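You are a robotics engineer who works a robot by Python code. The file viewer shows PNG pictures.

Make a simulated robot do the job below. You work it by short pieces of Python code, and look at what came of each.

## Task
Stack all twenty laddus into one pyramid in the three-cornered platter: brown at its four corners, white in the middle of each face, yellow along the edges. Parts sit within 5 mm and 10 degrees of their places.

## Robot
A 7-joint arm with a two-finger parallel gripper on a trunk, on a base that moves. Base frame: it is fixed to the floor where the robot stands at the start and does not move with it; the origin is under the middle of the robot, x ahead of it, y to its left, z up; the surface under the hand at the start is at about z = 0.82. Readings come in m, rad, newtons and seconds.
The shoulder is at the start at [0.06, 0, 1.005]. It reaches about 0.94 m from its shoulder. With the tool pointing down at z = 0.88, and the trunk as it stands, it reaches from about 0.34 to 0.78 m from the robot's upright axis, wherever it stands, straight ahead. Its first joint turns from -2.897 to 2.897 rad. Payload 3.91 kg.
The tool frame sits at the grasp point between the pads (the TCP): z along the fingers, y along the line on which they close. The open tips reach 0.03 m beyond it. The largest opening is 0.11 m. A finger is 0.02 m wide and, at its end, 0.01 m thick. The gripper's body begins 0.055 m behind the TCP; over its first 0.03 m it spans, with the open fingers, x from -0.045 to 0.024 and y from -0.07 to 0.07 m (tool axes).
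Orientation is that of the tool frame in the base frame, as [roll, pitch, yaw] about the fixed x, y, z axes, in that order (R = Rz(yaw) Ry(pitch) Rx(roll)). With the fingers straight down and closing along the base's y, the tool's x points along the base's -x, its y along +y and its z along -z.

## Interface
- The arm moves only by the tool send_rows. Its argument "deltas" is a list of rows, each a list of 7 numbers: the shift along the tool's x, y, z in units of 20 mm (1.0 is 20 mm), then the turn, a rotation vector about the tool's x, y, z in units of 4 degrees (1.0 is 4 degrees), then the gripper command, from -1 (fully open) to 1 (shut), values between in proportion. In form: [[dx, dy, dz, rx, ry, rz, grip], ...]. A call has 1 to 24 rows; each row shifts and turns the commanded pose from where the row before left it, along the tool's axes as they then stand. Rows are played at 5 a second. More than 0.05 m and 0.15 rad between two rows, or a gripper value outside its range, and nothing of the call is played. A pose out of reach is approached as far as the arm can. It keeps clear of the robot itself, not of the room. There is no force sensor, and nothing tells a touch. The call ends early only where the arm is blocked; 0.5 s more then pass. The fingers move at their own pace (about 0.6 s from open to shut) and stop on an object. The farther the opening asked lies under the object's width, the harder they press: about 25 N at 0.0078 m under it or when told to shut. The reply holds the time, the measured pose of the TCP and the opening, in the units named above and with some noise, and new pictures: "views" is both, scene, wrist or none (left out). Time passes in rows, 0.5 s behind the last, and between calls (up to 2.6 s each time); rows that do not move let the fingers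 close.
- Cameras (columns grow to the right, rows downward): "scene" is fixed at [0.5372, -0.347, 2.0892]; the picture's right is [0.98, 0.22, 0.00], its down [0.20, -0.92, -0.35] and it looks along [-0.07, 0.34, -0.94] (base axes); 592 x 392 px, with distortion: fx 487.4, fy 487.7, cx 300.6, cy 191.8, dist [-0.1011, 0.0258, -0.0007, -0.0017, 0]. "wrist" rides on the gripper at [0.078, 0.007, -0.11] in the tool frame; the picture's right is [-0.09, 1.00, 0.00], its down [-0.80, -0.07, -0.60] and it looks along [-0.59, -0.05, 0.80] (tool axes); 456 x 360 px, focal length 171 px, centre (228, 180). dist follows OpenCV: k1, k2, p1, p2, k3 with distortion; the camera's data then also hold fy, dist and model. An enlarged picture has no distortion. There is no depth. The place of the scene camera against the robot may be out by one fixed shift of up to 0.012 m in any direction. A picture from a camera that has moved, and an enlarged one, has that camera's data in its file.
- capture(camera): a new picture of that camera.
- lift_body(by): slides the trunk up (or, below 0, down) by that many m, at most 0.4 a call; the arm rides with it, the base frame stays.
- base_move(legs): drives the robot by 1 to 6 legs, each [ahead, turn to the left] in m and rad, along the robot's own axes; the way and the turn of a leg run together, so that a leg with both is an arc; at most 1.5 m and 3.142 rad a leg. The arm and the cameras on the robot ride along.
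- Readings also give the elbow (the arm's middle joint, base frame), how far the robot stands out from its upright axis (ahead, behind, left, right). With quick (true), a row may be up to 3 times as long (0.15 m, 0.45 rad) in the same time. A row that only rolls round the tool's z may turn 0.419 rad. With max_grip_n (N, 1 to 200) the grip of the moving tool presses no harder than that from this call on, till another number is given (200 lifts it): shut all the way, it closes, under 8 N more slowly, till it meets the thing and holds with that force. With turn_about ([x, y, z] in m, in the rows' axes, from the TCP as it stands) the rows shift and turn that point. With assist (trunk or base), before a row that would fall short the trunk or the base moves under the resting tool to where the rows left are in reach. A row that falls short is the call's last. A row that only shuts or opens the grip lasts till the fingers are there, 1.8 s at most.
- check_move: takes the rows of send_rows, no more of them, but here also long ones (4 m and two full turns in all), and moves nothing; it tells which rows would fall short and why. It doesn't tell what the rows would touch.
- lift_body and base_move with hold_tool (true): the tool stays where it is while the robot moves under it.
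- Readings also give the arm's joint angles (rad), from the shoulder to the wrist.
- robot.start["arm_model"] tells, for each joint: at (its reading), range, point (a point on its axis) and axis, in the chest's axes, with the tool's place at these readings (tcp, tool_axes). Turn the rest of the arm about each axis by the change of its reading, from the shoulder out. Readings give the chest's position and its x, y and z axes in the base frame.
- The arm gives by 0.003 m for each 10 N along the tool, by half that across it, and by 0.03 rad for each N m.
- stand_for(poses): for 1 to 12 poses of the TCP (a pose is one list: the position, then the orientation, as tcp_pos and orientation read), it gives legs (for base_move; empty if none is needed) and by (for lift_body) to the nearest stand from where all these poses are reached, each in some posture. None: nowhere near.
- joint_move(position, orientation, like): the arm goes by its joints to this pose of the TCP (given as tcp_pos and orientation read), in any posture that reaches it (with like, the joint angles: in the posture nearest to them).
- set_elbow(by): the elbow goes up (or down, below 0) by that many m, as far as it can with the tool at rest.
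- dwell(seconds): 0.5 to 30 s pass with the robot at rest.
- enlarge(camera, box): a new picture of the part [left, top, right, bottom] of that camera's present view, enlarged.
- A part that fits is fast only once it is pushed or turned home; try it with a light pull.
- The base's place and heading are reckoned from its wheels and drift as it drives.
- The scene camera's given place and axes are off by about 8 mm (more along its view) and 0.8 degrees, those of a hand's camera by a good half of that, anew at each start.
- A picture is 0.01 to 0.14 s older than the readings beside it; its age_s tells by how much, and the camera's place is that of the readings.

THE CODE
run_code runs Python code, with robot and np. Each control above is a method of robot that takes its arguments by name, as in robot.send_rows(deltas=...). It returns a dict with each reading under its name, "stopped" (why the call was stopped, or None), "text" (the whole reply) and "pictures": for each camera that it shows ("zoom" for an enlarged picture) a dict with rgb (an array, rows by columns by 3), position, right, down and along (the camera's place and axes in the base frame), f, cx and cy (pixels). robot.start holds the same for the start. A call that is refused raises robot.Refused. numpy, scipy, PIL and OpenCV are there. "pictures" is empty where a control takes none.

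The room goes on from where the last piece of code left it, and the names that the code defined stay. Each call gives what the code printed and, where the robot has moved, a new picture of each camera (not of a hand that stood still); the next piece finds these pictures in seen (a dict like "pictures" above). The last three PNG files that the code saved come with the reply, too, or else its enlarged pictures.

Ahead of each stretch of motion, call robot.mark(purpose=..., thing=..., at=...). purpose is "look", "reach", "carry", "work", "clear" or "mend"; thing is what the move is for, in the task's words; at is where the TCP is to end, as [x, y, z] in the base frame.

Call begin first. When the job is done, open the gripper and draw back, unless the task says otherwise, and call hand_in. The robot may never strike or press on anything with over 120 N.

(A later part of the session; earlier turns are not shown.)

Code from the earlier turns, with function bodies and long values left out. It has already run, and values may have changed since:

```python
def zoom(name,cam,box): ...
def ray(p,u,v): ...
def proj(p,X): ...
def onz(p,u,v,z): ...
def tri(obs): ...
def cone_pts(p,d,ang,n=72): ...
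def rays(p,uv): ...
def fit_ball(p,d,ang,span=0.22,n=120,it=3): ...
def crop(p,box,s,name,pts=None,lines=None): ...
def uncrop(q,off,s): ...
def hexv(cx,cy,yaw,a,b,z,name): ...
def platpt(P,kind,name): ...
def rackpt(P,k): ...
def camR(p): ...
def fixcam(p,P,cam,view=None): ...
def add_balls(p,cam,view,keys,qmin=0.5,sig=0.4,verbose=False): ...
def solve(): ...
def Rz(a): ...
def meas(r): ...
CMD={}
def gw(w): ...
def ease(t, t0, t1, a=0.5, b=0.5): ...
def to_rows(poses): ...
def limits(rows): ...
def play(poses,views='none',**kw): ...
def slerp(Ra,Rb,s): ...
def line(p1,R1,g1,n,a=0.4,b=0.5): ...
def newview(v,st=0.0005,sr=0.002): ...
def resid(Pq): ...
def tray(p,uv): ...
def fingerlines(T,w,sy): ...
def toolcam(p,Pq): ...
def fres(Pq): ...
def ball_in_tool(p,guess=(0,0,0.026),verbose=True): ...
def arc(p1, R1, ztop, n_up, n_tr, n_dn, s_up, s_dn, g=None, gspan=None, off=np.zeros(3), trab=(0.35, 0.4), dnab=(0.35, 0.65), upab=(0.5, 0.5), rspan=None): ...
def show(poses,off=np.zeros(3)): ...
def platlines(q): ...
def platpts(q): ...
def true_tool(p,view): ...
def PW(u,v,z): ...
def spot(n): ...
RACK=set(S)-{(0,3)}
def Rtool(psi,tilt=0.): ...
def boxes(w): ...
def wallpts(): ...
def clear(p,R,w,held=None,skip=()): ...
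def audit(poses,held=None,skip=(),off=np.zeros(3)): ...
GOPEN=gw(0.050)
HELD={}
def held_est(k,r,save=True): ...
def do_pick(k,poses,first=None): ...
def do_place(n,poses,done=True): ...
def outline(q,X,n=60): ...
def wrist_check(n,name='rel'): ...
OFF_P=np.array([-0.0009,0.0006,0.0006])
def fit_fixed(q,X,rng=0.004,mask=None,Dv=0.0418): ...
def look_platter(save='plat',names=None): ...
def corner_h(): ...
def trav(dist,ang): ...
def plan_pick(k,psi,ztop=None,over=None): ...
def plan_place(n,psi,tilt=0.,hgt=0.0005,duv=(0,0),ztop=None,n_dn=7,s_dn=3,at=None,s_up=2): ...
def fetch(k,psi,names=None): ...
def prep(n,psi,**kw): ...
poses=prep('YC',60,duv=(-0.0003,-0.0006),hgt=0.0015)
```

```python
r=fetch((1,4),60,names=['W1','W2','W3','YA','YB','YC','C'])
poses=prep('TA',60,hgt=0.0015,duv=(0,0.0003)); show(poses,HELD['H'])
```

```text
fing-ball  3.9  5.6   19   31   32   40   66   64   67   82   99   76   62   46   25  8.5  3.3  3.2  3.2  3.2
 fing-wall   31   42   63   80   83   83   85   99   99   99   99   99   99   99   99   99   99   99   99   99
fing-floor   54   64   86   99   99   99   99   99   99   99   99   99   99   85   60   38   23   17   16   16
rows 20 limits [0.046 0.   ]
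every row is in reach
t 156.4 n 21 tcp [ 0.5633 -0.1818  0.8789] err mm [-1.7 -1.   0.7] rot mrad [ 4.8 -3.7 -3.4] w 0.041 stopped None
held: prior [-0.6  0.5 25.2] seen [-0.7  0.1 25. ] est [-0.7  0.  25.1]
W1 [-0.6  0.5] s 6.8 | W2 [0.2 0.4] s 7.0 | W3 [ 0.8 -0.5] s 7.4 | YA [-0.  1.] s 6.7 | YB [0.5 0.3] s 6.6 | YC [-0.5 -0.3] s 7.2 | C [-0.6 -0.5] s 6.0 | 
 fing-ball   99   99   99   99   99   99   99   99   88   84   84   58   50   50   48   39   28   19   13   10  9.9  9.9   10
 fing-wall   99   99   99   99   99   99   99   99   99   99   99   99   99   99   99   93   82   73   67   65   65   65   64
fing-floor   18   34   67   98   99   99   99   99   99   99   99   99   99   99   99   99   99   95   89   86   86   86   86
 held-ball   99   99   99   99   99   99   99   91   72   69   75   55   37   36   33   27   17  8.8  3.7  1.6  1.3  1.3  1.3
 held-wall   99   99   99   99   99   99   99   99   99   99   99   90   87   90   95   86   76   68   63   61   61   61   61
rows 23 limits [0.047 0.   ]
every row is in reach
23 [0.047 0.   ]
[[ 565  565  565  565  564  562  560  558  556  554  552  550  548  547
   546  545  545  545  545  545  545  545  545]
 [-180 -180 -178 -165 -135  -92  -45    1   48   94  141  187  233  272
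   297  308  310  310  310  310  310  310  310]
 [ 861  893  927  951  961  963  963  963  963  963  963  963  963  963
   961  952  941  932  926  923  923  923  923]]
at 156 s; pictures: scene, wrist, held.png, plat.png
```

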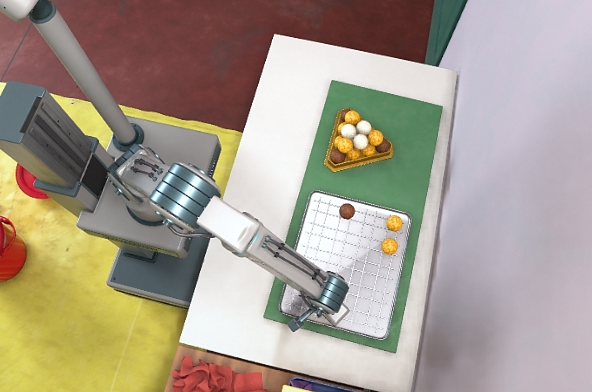

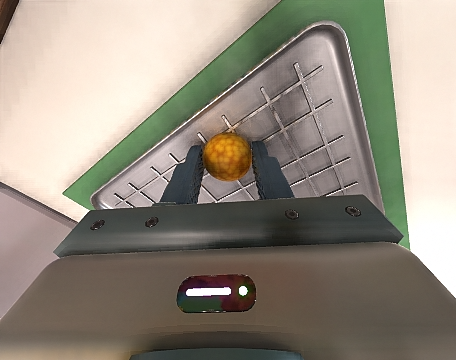

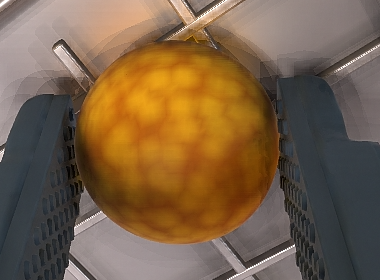

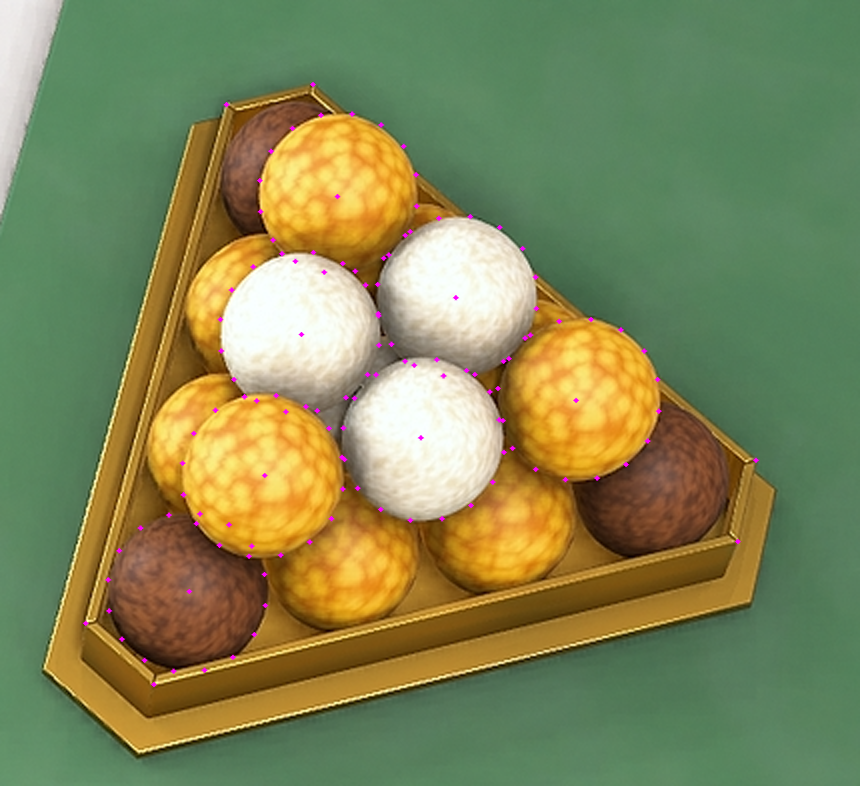

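```python
r=do_place('TA',poses)
```

```text
t 161.3 n 23 tcp [0.5423 0.3084 0.949 ] err mm [-2.6 -0.5  0.8] rot mrad [ 4.8 -3.7 -3.4] w 0.05 stopped None
at 161 s; pictures: scene, wrist, rel.png
```

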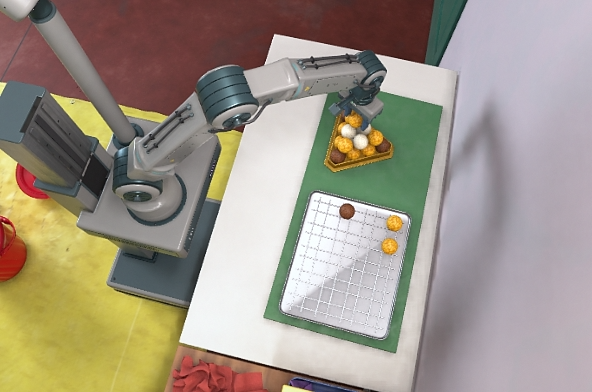

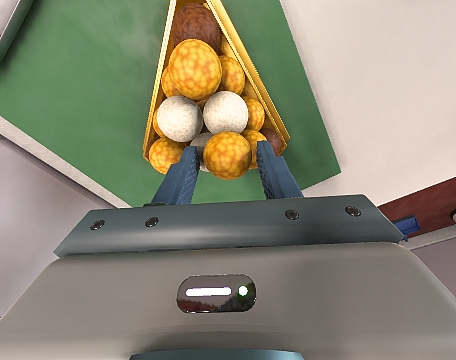

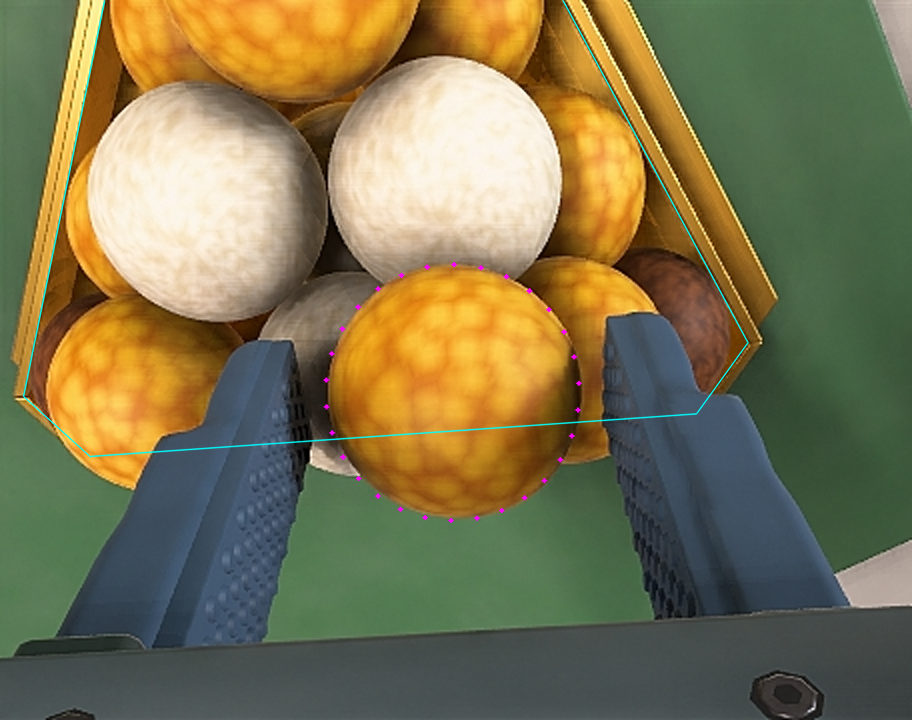

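```python
r=fetch((3,1),60,names=['TA','W1','W3','YB','YC','C'])
poses=prep('TC',60,hgt=0.0015,duv=(0,-0.0005)); show(poses,HELD['H'])
```

```text
fing-ball  3.8  5.3   18   30   30   34   61   83   99   95   78   50   25  8.2  3.3  3.2  3.2  3.2
 fing-wall   65   76   98   99   99   99   99   99   99   99   99   99   99   99   99   99   99   99
fing-floor   87   98   99   99   99   99   99   99   99   99   99   90   61   37   23   17   16   16
rows 18 limits [0.047 0.   ]
every row is in reach
t 165.9 n 19 tcp [0.6988 0.0068 0.8799] err mm [-0.2 -0.7  1.7] rot mrad [ 2.  -0.6 -2.4] w 0.0407 stopped None
held: prior [-0.   1.1 25.7] seen [ 0.3  0.1 24.9] est [-0.1  0.  25.5]
TA [ 0.  -0.1] s 7.1 | W1 [-0.7  0.3] s 6.2 | W3 [ 0.7 -0.7] s 7.3 | YB [0.5 1. ] s 6.6 | YC [-0.5 -0.3] s 7.1 | C [-0.5 -0.5] s 5.9 | 
 fing-ball   24   26   48   77   95   99   99   97   73   52   39   26   14  7.8  6.3  6.3  6.3  6.3  6.5
 fing-wall   99   99   99   99   99   99   99   99   99   99   99   99   89   77   69   66   65   65   64
fing-floor   19   37   75   99   99   99   99   99   99   99   99   99   99   98   90   87   86   86   86
 held-ball   21   24   43   67   81   86   97   99   70   54   34   19  8.3  3.0  1.2  0.9  0.9  0.9  0.9
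 held-wall   99   99   99   99   99   99   99   99   99   99   99   96   82   71   64   61   61   61   61
rows 19 limits [0.046 0.   ]
every row is in reach
19 [0.046 0.   ]
[[699 699 698 691 676 654 630 607 583 563 550 545 544 544 544 544 544 544
  544]
 [  8   8   9  21  47  83 122 162 200 234 255 265 266 266 266 266 266 266
  266]
 [862 899 937 964 976 978 978 978 978 978 976 963 948 935 927 924 923 923
  923]]
at 166 s; pictures: scene, wrist, held.png, plat.png
```

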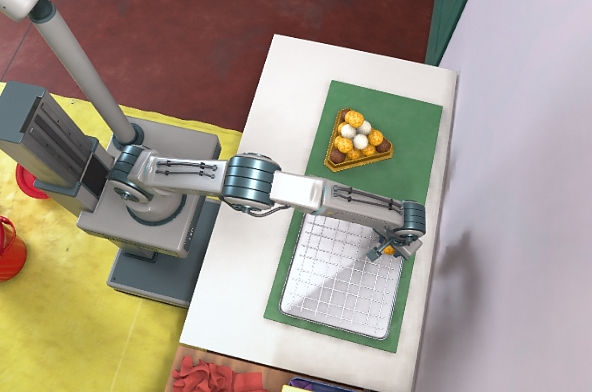

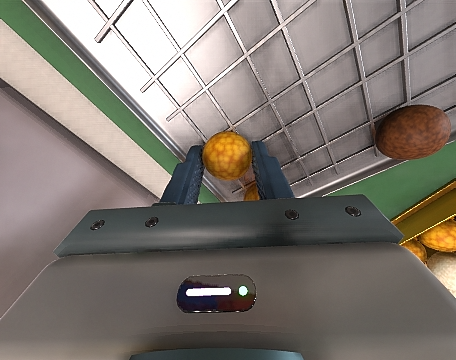

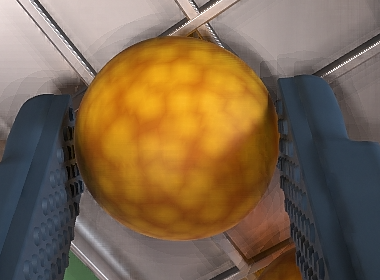

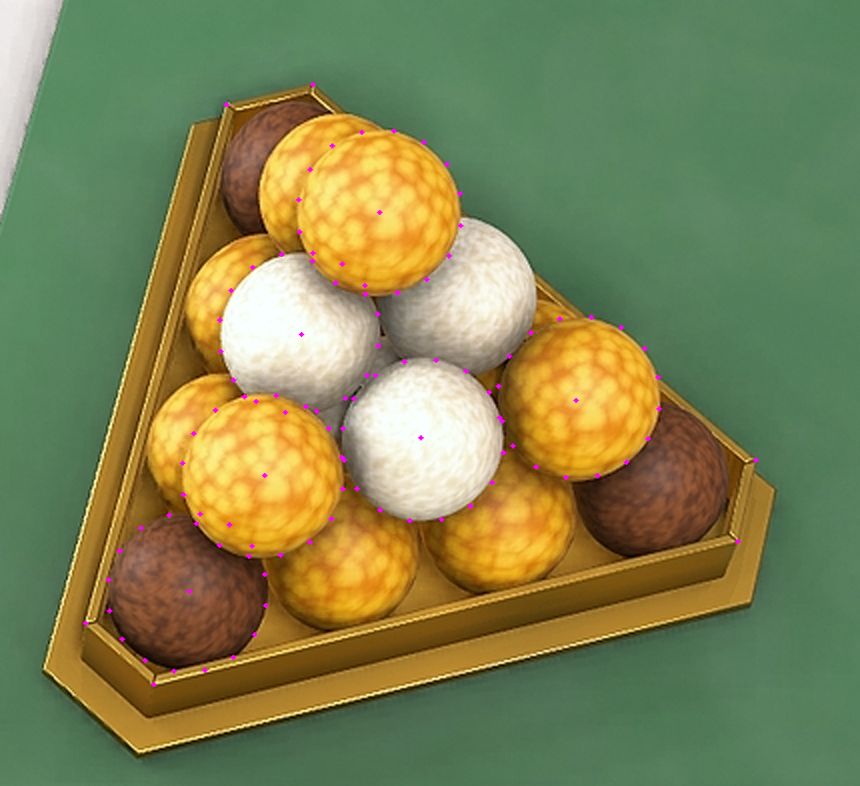

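```python
r=do_place('TC',poses)
```

```text
t 170.0 n 19 tcp [0.5416 0.2671 0.9495] err mm [-2.3  1.   0.9] rot mrad [ 1.4  2.2 -2.4] w 0.05 stopped None
at 170 s; pictures: scene, wrist, rel.png
```

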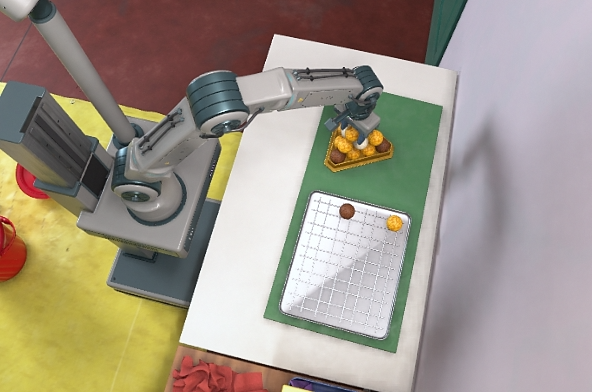

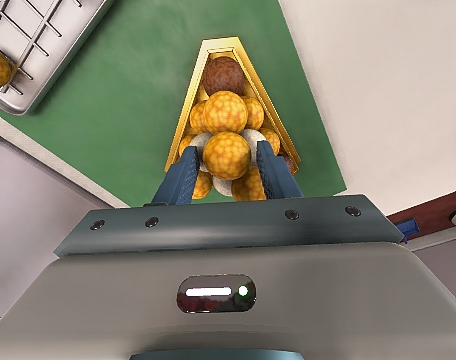

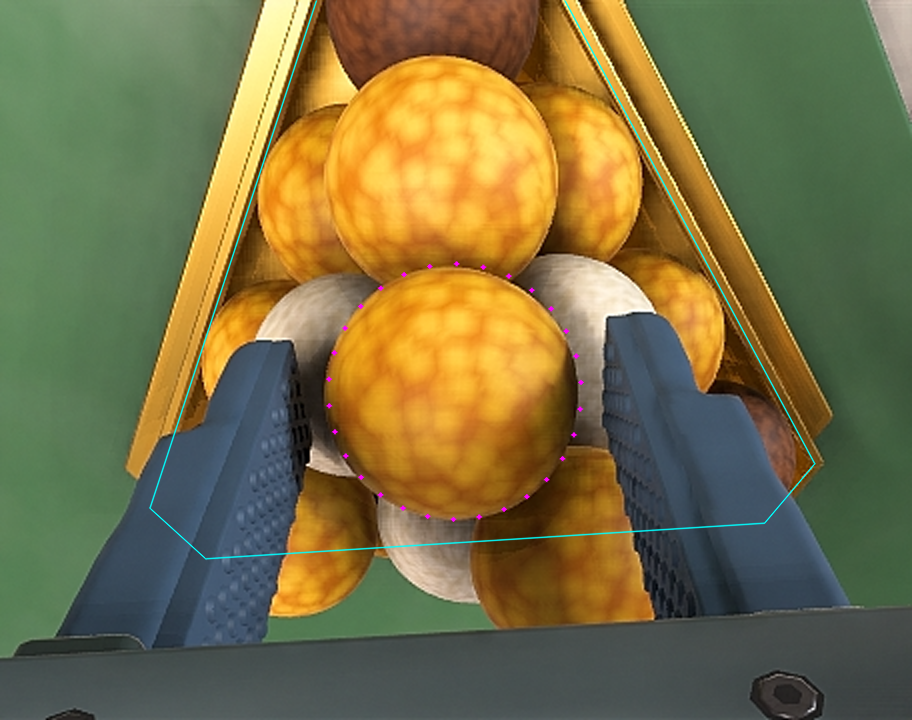

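```python
r=fetch((3,0),0,names=['TA','TC','W2','YB','YC'])
poses=prep('TB',0,hgt=0.0015,duv=(0.0007,0)); show(poses,HELD['H'])
```

```text
fing-ball  3.7  5.3   18   30   30   32   51   80   98   78   50   25  7.9  2.9  2.8  2.8  2.8
 fing-wall   66   76   98   99   99   99   99   99   99   99   99   99   99   99   99   99   99
fing-floor   88   98   99   99   99   99   99   99   99   99   90   61   37   23   17   16   16
rows 17 limits [0.038 0.136]
every row is in reach
t 174.5 n 18 tcp [0.6991 0.0717 0.8789] err mm [-1.9  0.2  0.7] rot mrad [ 5.6 -1.2  0.6] w 0.0408 stopped None
held: prior [ 0.   0.2 25.2] seen [-0.2 -0.  24.9] est [-0.2  0.  25.1]
TA [ 0.  -0.1] s 6.7 | TC [-0.2 -0.1] s 7.6 | W2 [0.1 0.4] s 5.4 | YB [0.5 0.9] s 6.6 | YC [-0.4 -0. ] s 6.2 | 
 fing-ball   98   99   99   99   99   99   92   65   50   39   25   14  7.6  6.3  6.3  6.3  6.3  6.5
 fing-wall   99   99   99   99   99   99   99   99   99   99   99   89   76   68   65   65   65   64
fing-floor   19   37   74   99   99   99   99   99   99   99   99   99   98   90   86   86   86   86
 held-ball   86   88   98   99   99   99   97   64   40   29   18  8.4  3.1  1.4  1.1  1.1  1.1  1.1
 held-wall   99   99   99   99   99   99   99   99   99   99   96   82   71   64   61   61   61   61
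rows 18 limits [0.041 0.   ]
every row is in reach
18 [0.041 0.   ]
[[701 701 700 693 679 659 639 619 601 589 583 582 582 582 582 582 582 582]
 [ 72  72  74  86 113 148 183 219 252 275 285 287 287 287 287 287 287 287]
 [862 899 937 964 976 978 978 978 978 976 963 948 935 927 924 923 923 923]]
at 174 s; pictures: scene, wrist, held.png, plat.png
```

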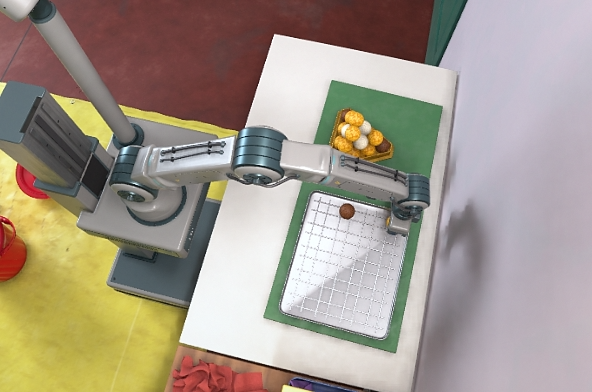

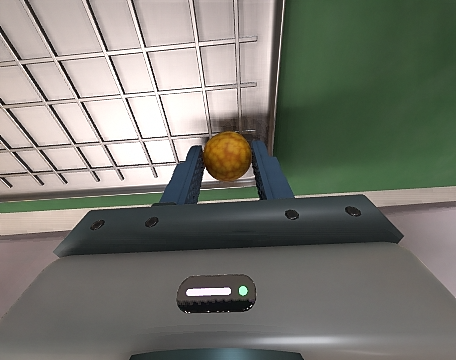

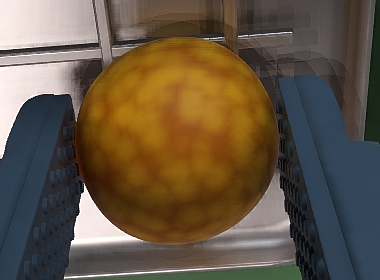

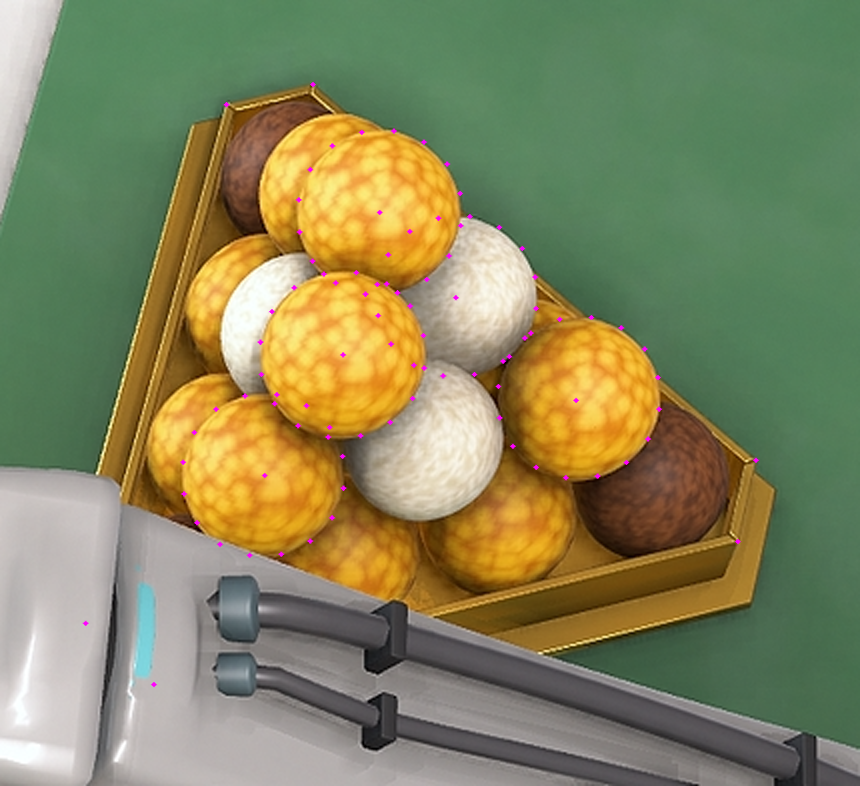

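```python
r=do_place('TB',poses)
```

```text
t 178.5 n 18 tcp [0.5804 0.2879 0.9491] err mm [-1.5  1.1  0.9] rot mrad [3.6 0.9 0.6] w 0.0499 stopped None
at 179 s; pictures: scene, wrist, rel.png
```

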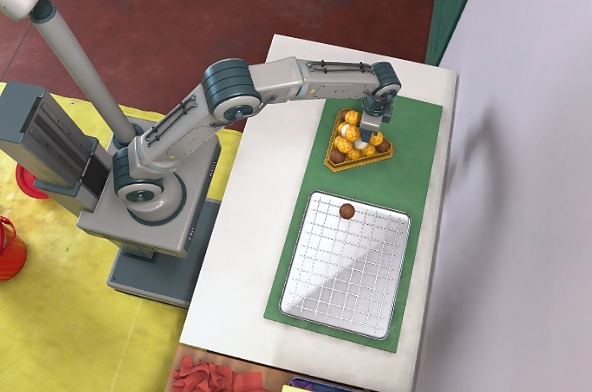

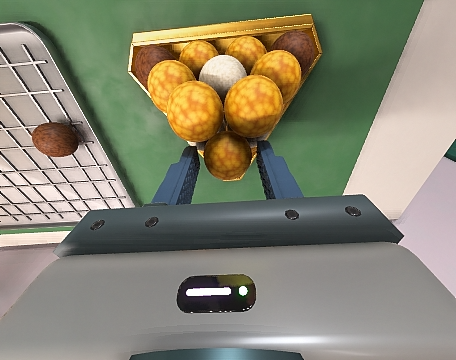

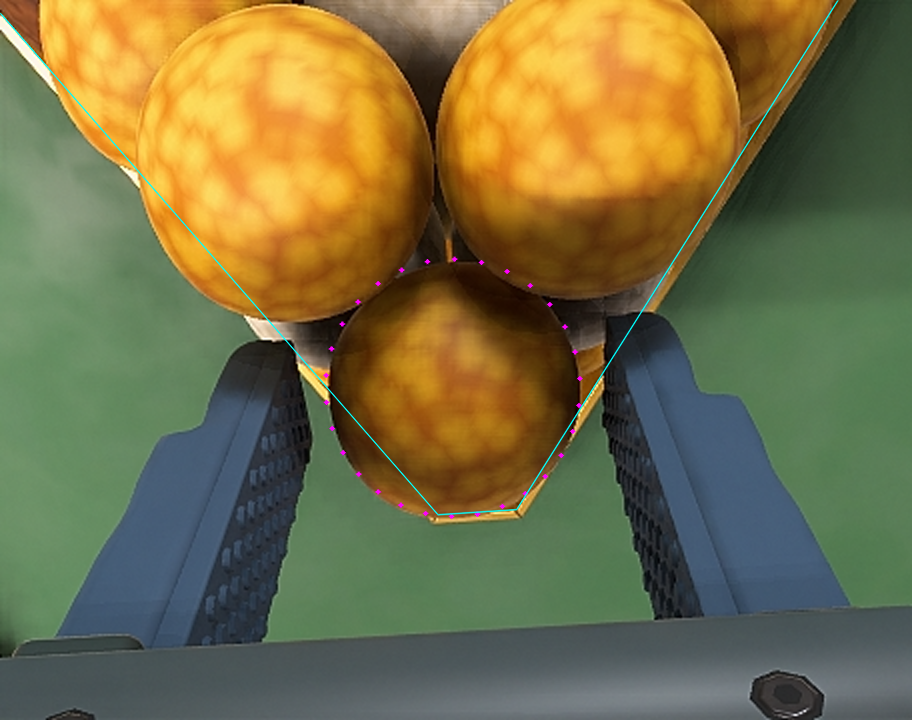

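```python
poses=plan_pick((1,0),0); show(poses)
mn=[clear(q+OFF_P,R,0.05,skip=((1,0),))[0] for q,R,g in poses[2:]]; print(np.round(np.array(mn)*1e3)); assert min(mn)>0.015
RACK_all=set(RACK)
r=fetch((1,0),0,names=['TA','TC','TB','YB','YC'])
poses=prep('TOP',0,hgt=0.0013); show(poses,HELD['H'])
```

```text
16 [0.042 0.   ]
[[ 582  582  582  581  580  578  576  575  574  573  573  573  573  573
   573  573]
 [ 287  287  284  268  235  196  157  119   91   78   75   75   75   75
    75   75]
 [ 953  975  997 1002 1002 1002  999  982  953  923  900  885  879  878
   878  878]]
[ 30.  30.  32.  45.  70.  96. 108. 106. 100.  93.  91.  90.  90.  90.]
 fing-ball  3.9  5.4   18   29   30   37   52   78   49   24  7.9  2.9  2.8  2.8  2.8
 fing-wall   65   76   98   99   99   99   99   99   99   99   97   93   92   91   91
fing-floor   87   98   99   99   99   99   99   99   90   61   37   23   17   16   16
rows 15 limits [0.042 0.   ]
every row is in reach
t 182.5 n 16 tcp [0.5727 0.0758 0.8781] err mm [-0.2  0.3 -0.1] rot mrad [ 5.5 -2.2  0.6] w 0.0408 stopped None
held: prior [ 0.9  0.1 24.8] seen [ 0.4 -0.  26.1] est [ 1.  0. 25.]
TA [ 0.1 -0.2] s 6.4 | TC [-0.2 -0.1] s 7.6 | TB [ 0.3 -0.7] s 6.9 | YB [0.1 0.9] s 6.0 | YC [-0.5 -0.4] s 6.5 | 
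 fing-ball   91   98   99   99   99   78   56   50   48   39   28   18   12   10  9.6  9.6  9.9
 fing-wall   96   99   99   99   99   99   99   99   99   99   99   99   99   99   99   99   99
fing-floor   18   33   68   99   99   99   99   99   99   99   99   99   99   99   99   99   99
 held-ball   99   99   99   99   99   85   57   38   33   27   17  8.4  3.3  1.3  0.9  0.9  0.9
 held-wall   99   99   99   99   99   99   99   99   99   99   99   99   99   97   96   96   96
rows 17 limits [0.04 0.  ]
every row is in reach
17 [0.04 0.  ]
[[572 572 572 571 568 565 563 560 558 557 557 557 557 557 557 557 557]
 [ 75  75  78  94 127 166 205 244 272 285 288 288 288 288 288 288 288]
 [860 892 932 966 987 996 997 997 995 986 975 966 960 957 957 957 957]]
at 183 s; pictures: scene, wrist, held.png, plat.png
```

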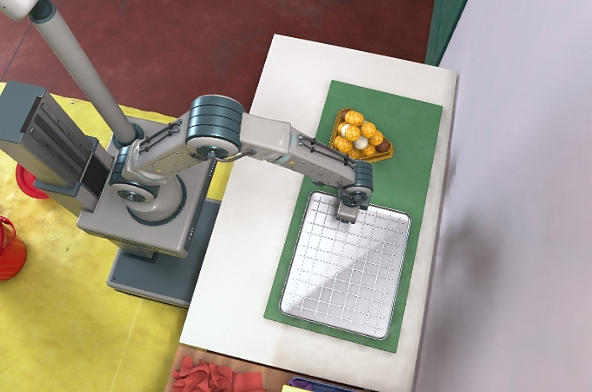

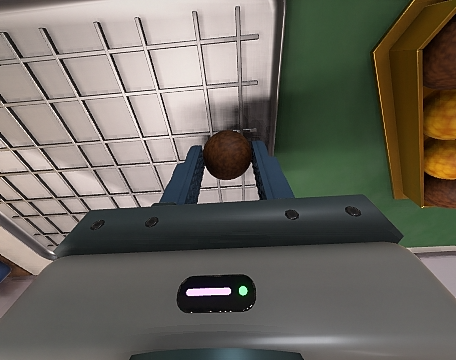

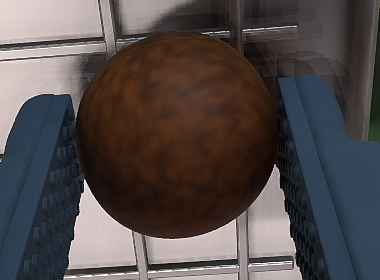

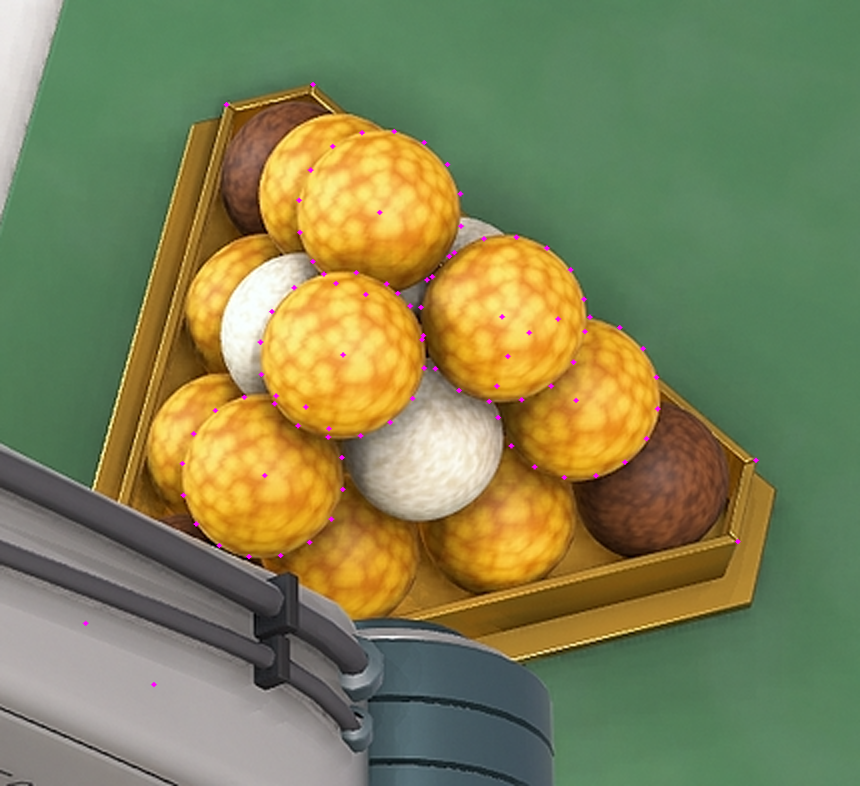

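```python
r=do_place('TOP',poses)
```

```text
t 186.2 n 17 tcp [0.5564 0.2868 0.9842] err mm [-1.4 -0.7  2.1] rot mrad [ 1.6 -0.   3.6] w 0.0502 stopped None
at 186 s; pictures: scene, wrist, rel.png
```

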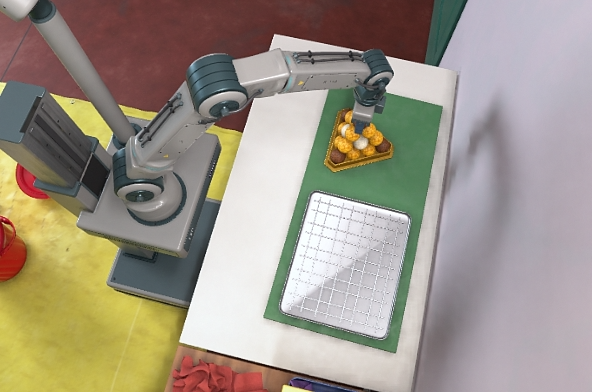

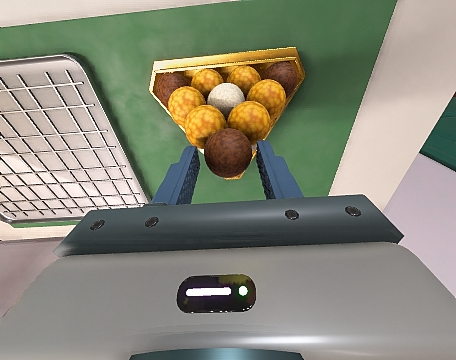

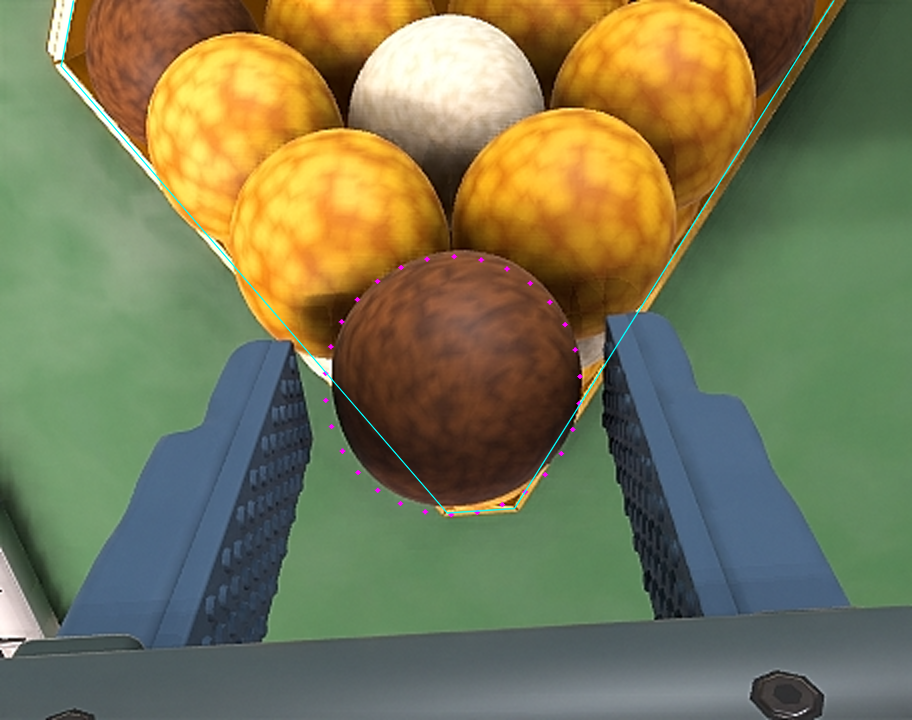

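```python
tgt=np.array([0.43,0.23,1.11]); p0=CMD['p'].copy(); t=np.arange(1,10)
a=ease(t,0,8,0.4,0.6); b=ease(t,2,9); gs=ease(t,0,6,0.3,0.3)
poses=[(np.r_[p0[:2]+(tgt-p0)[:2]*b[i],p0[2]+(tgt[2]-p0[2])*a[i]],CMD['R'],GOPEN+(-1-GOPEN)*gs[i]) for i in range(9)]
show(poses); audit(poses,off=OFF_P)
robot.mark(purpose='clear',thing='laddu pyramid',at=tgt.tolist())
r=play(poses,views='both')
o=look_platter(names=['TOP','TA','TB','TC','YB','YC','W3','B','C','R5','R6','R1'])
pw=robot.enlarge(camera='wrist',box=[205,120,310,203])['pictures']['zoom']; crop(pw,[0,0,456,360],2,'final_w')
pf=robot.enlarge(camera='scene',box=[250,70,460,360])['pictures']['zoom']; crop(pf,[130,0,470,393],2,'final_s')
```

```text
9 [0.043 0.   ]
[[ 558  558  555  541  512  476  447  432  430]
 [ 288  288  286  280  267  251  238  231  230]
 [ 985  999 1027 1058 1085 1102 1109 1110 1110]]
 fing-ball  5.5   12   24   46   71   96   99   99   99
 fing-wall   99   99   99   99   99   99   99   99   99
fing-floor   99   99   99   99   99   99   99   99   99
rows 9 limits [0.043 0.   ]
t 188.3 n 9 tcp [0.4284 0.2281 1.1108] err mm [-1.6 -1.9  0.8] rot mrad [ 1.5 -4.   3.6] w 0.11 stopped None
TOP [-0.2 -0.6] s 6.6 | TA [0.1 0.2] s 4.9 | TB [-0.2 -0.2] s 5.9 | TC [-0.2 -0. ] s 6.8 | YB [0.1 0.4] s 6.0 | YC [-0.5 -0.3] s 6.5 | W3 [ 0.6 -0.7] s 5.7 | B [ 0.8 -0.2] s 5.6 | C [-0.6 -0.5] s 6.0 | R5 [-0.6  3. ] s 4.7 | R6 [-2.7 -2.6] s 4.9 | R1 [-0.  1.] s 5.4 |
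at 188 s; pictures: scene, wrist, plat.png, final_w.png, final_s.png
```

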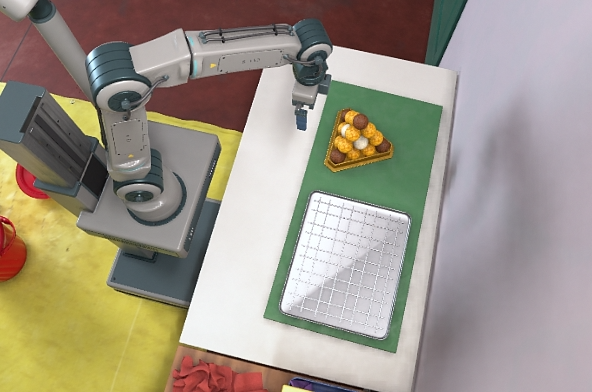

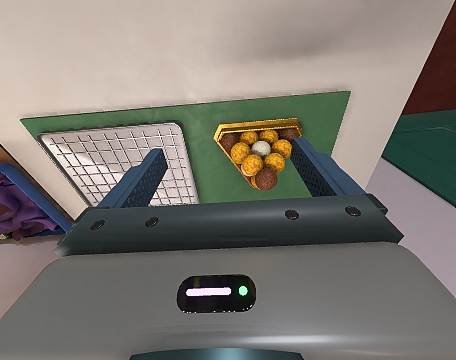

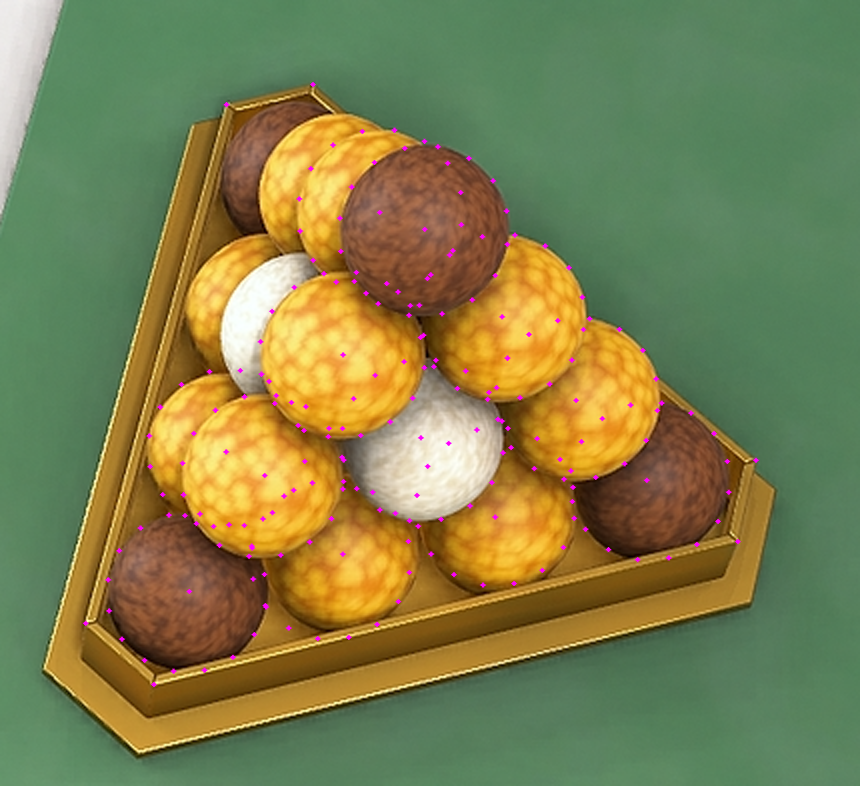

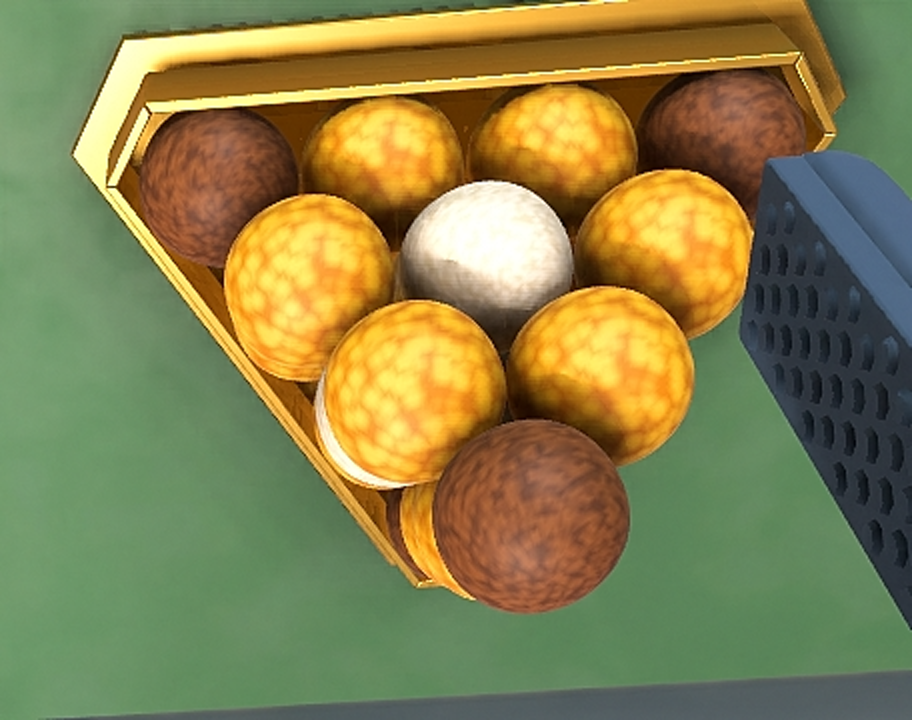

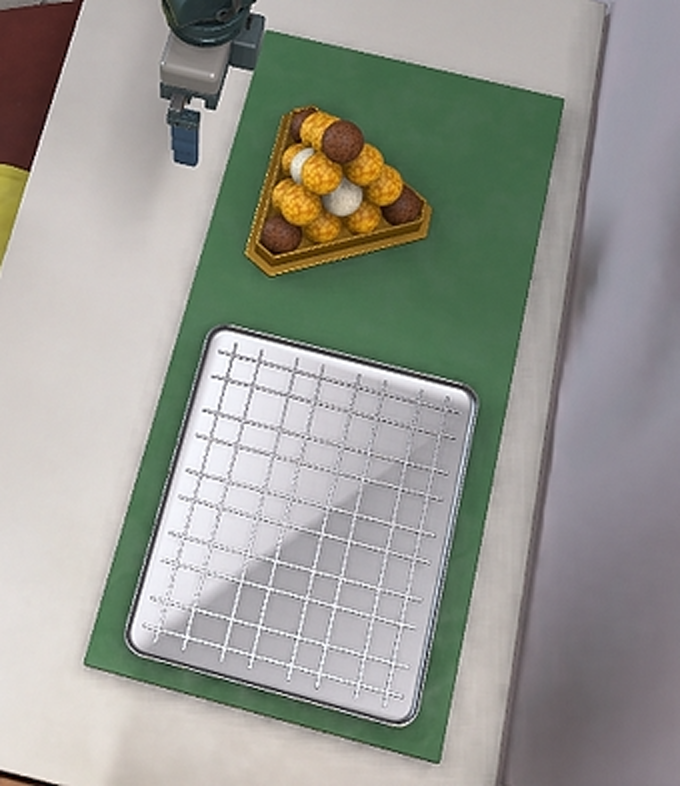

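Request:
hand_in()

```text
Handed in.
```

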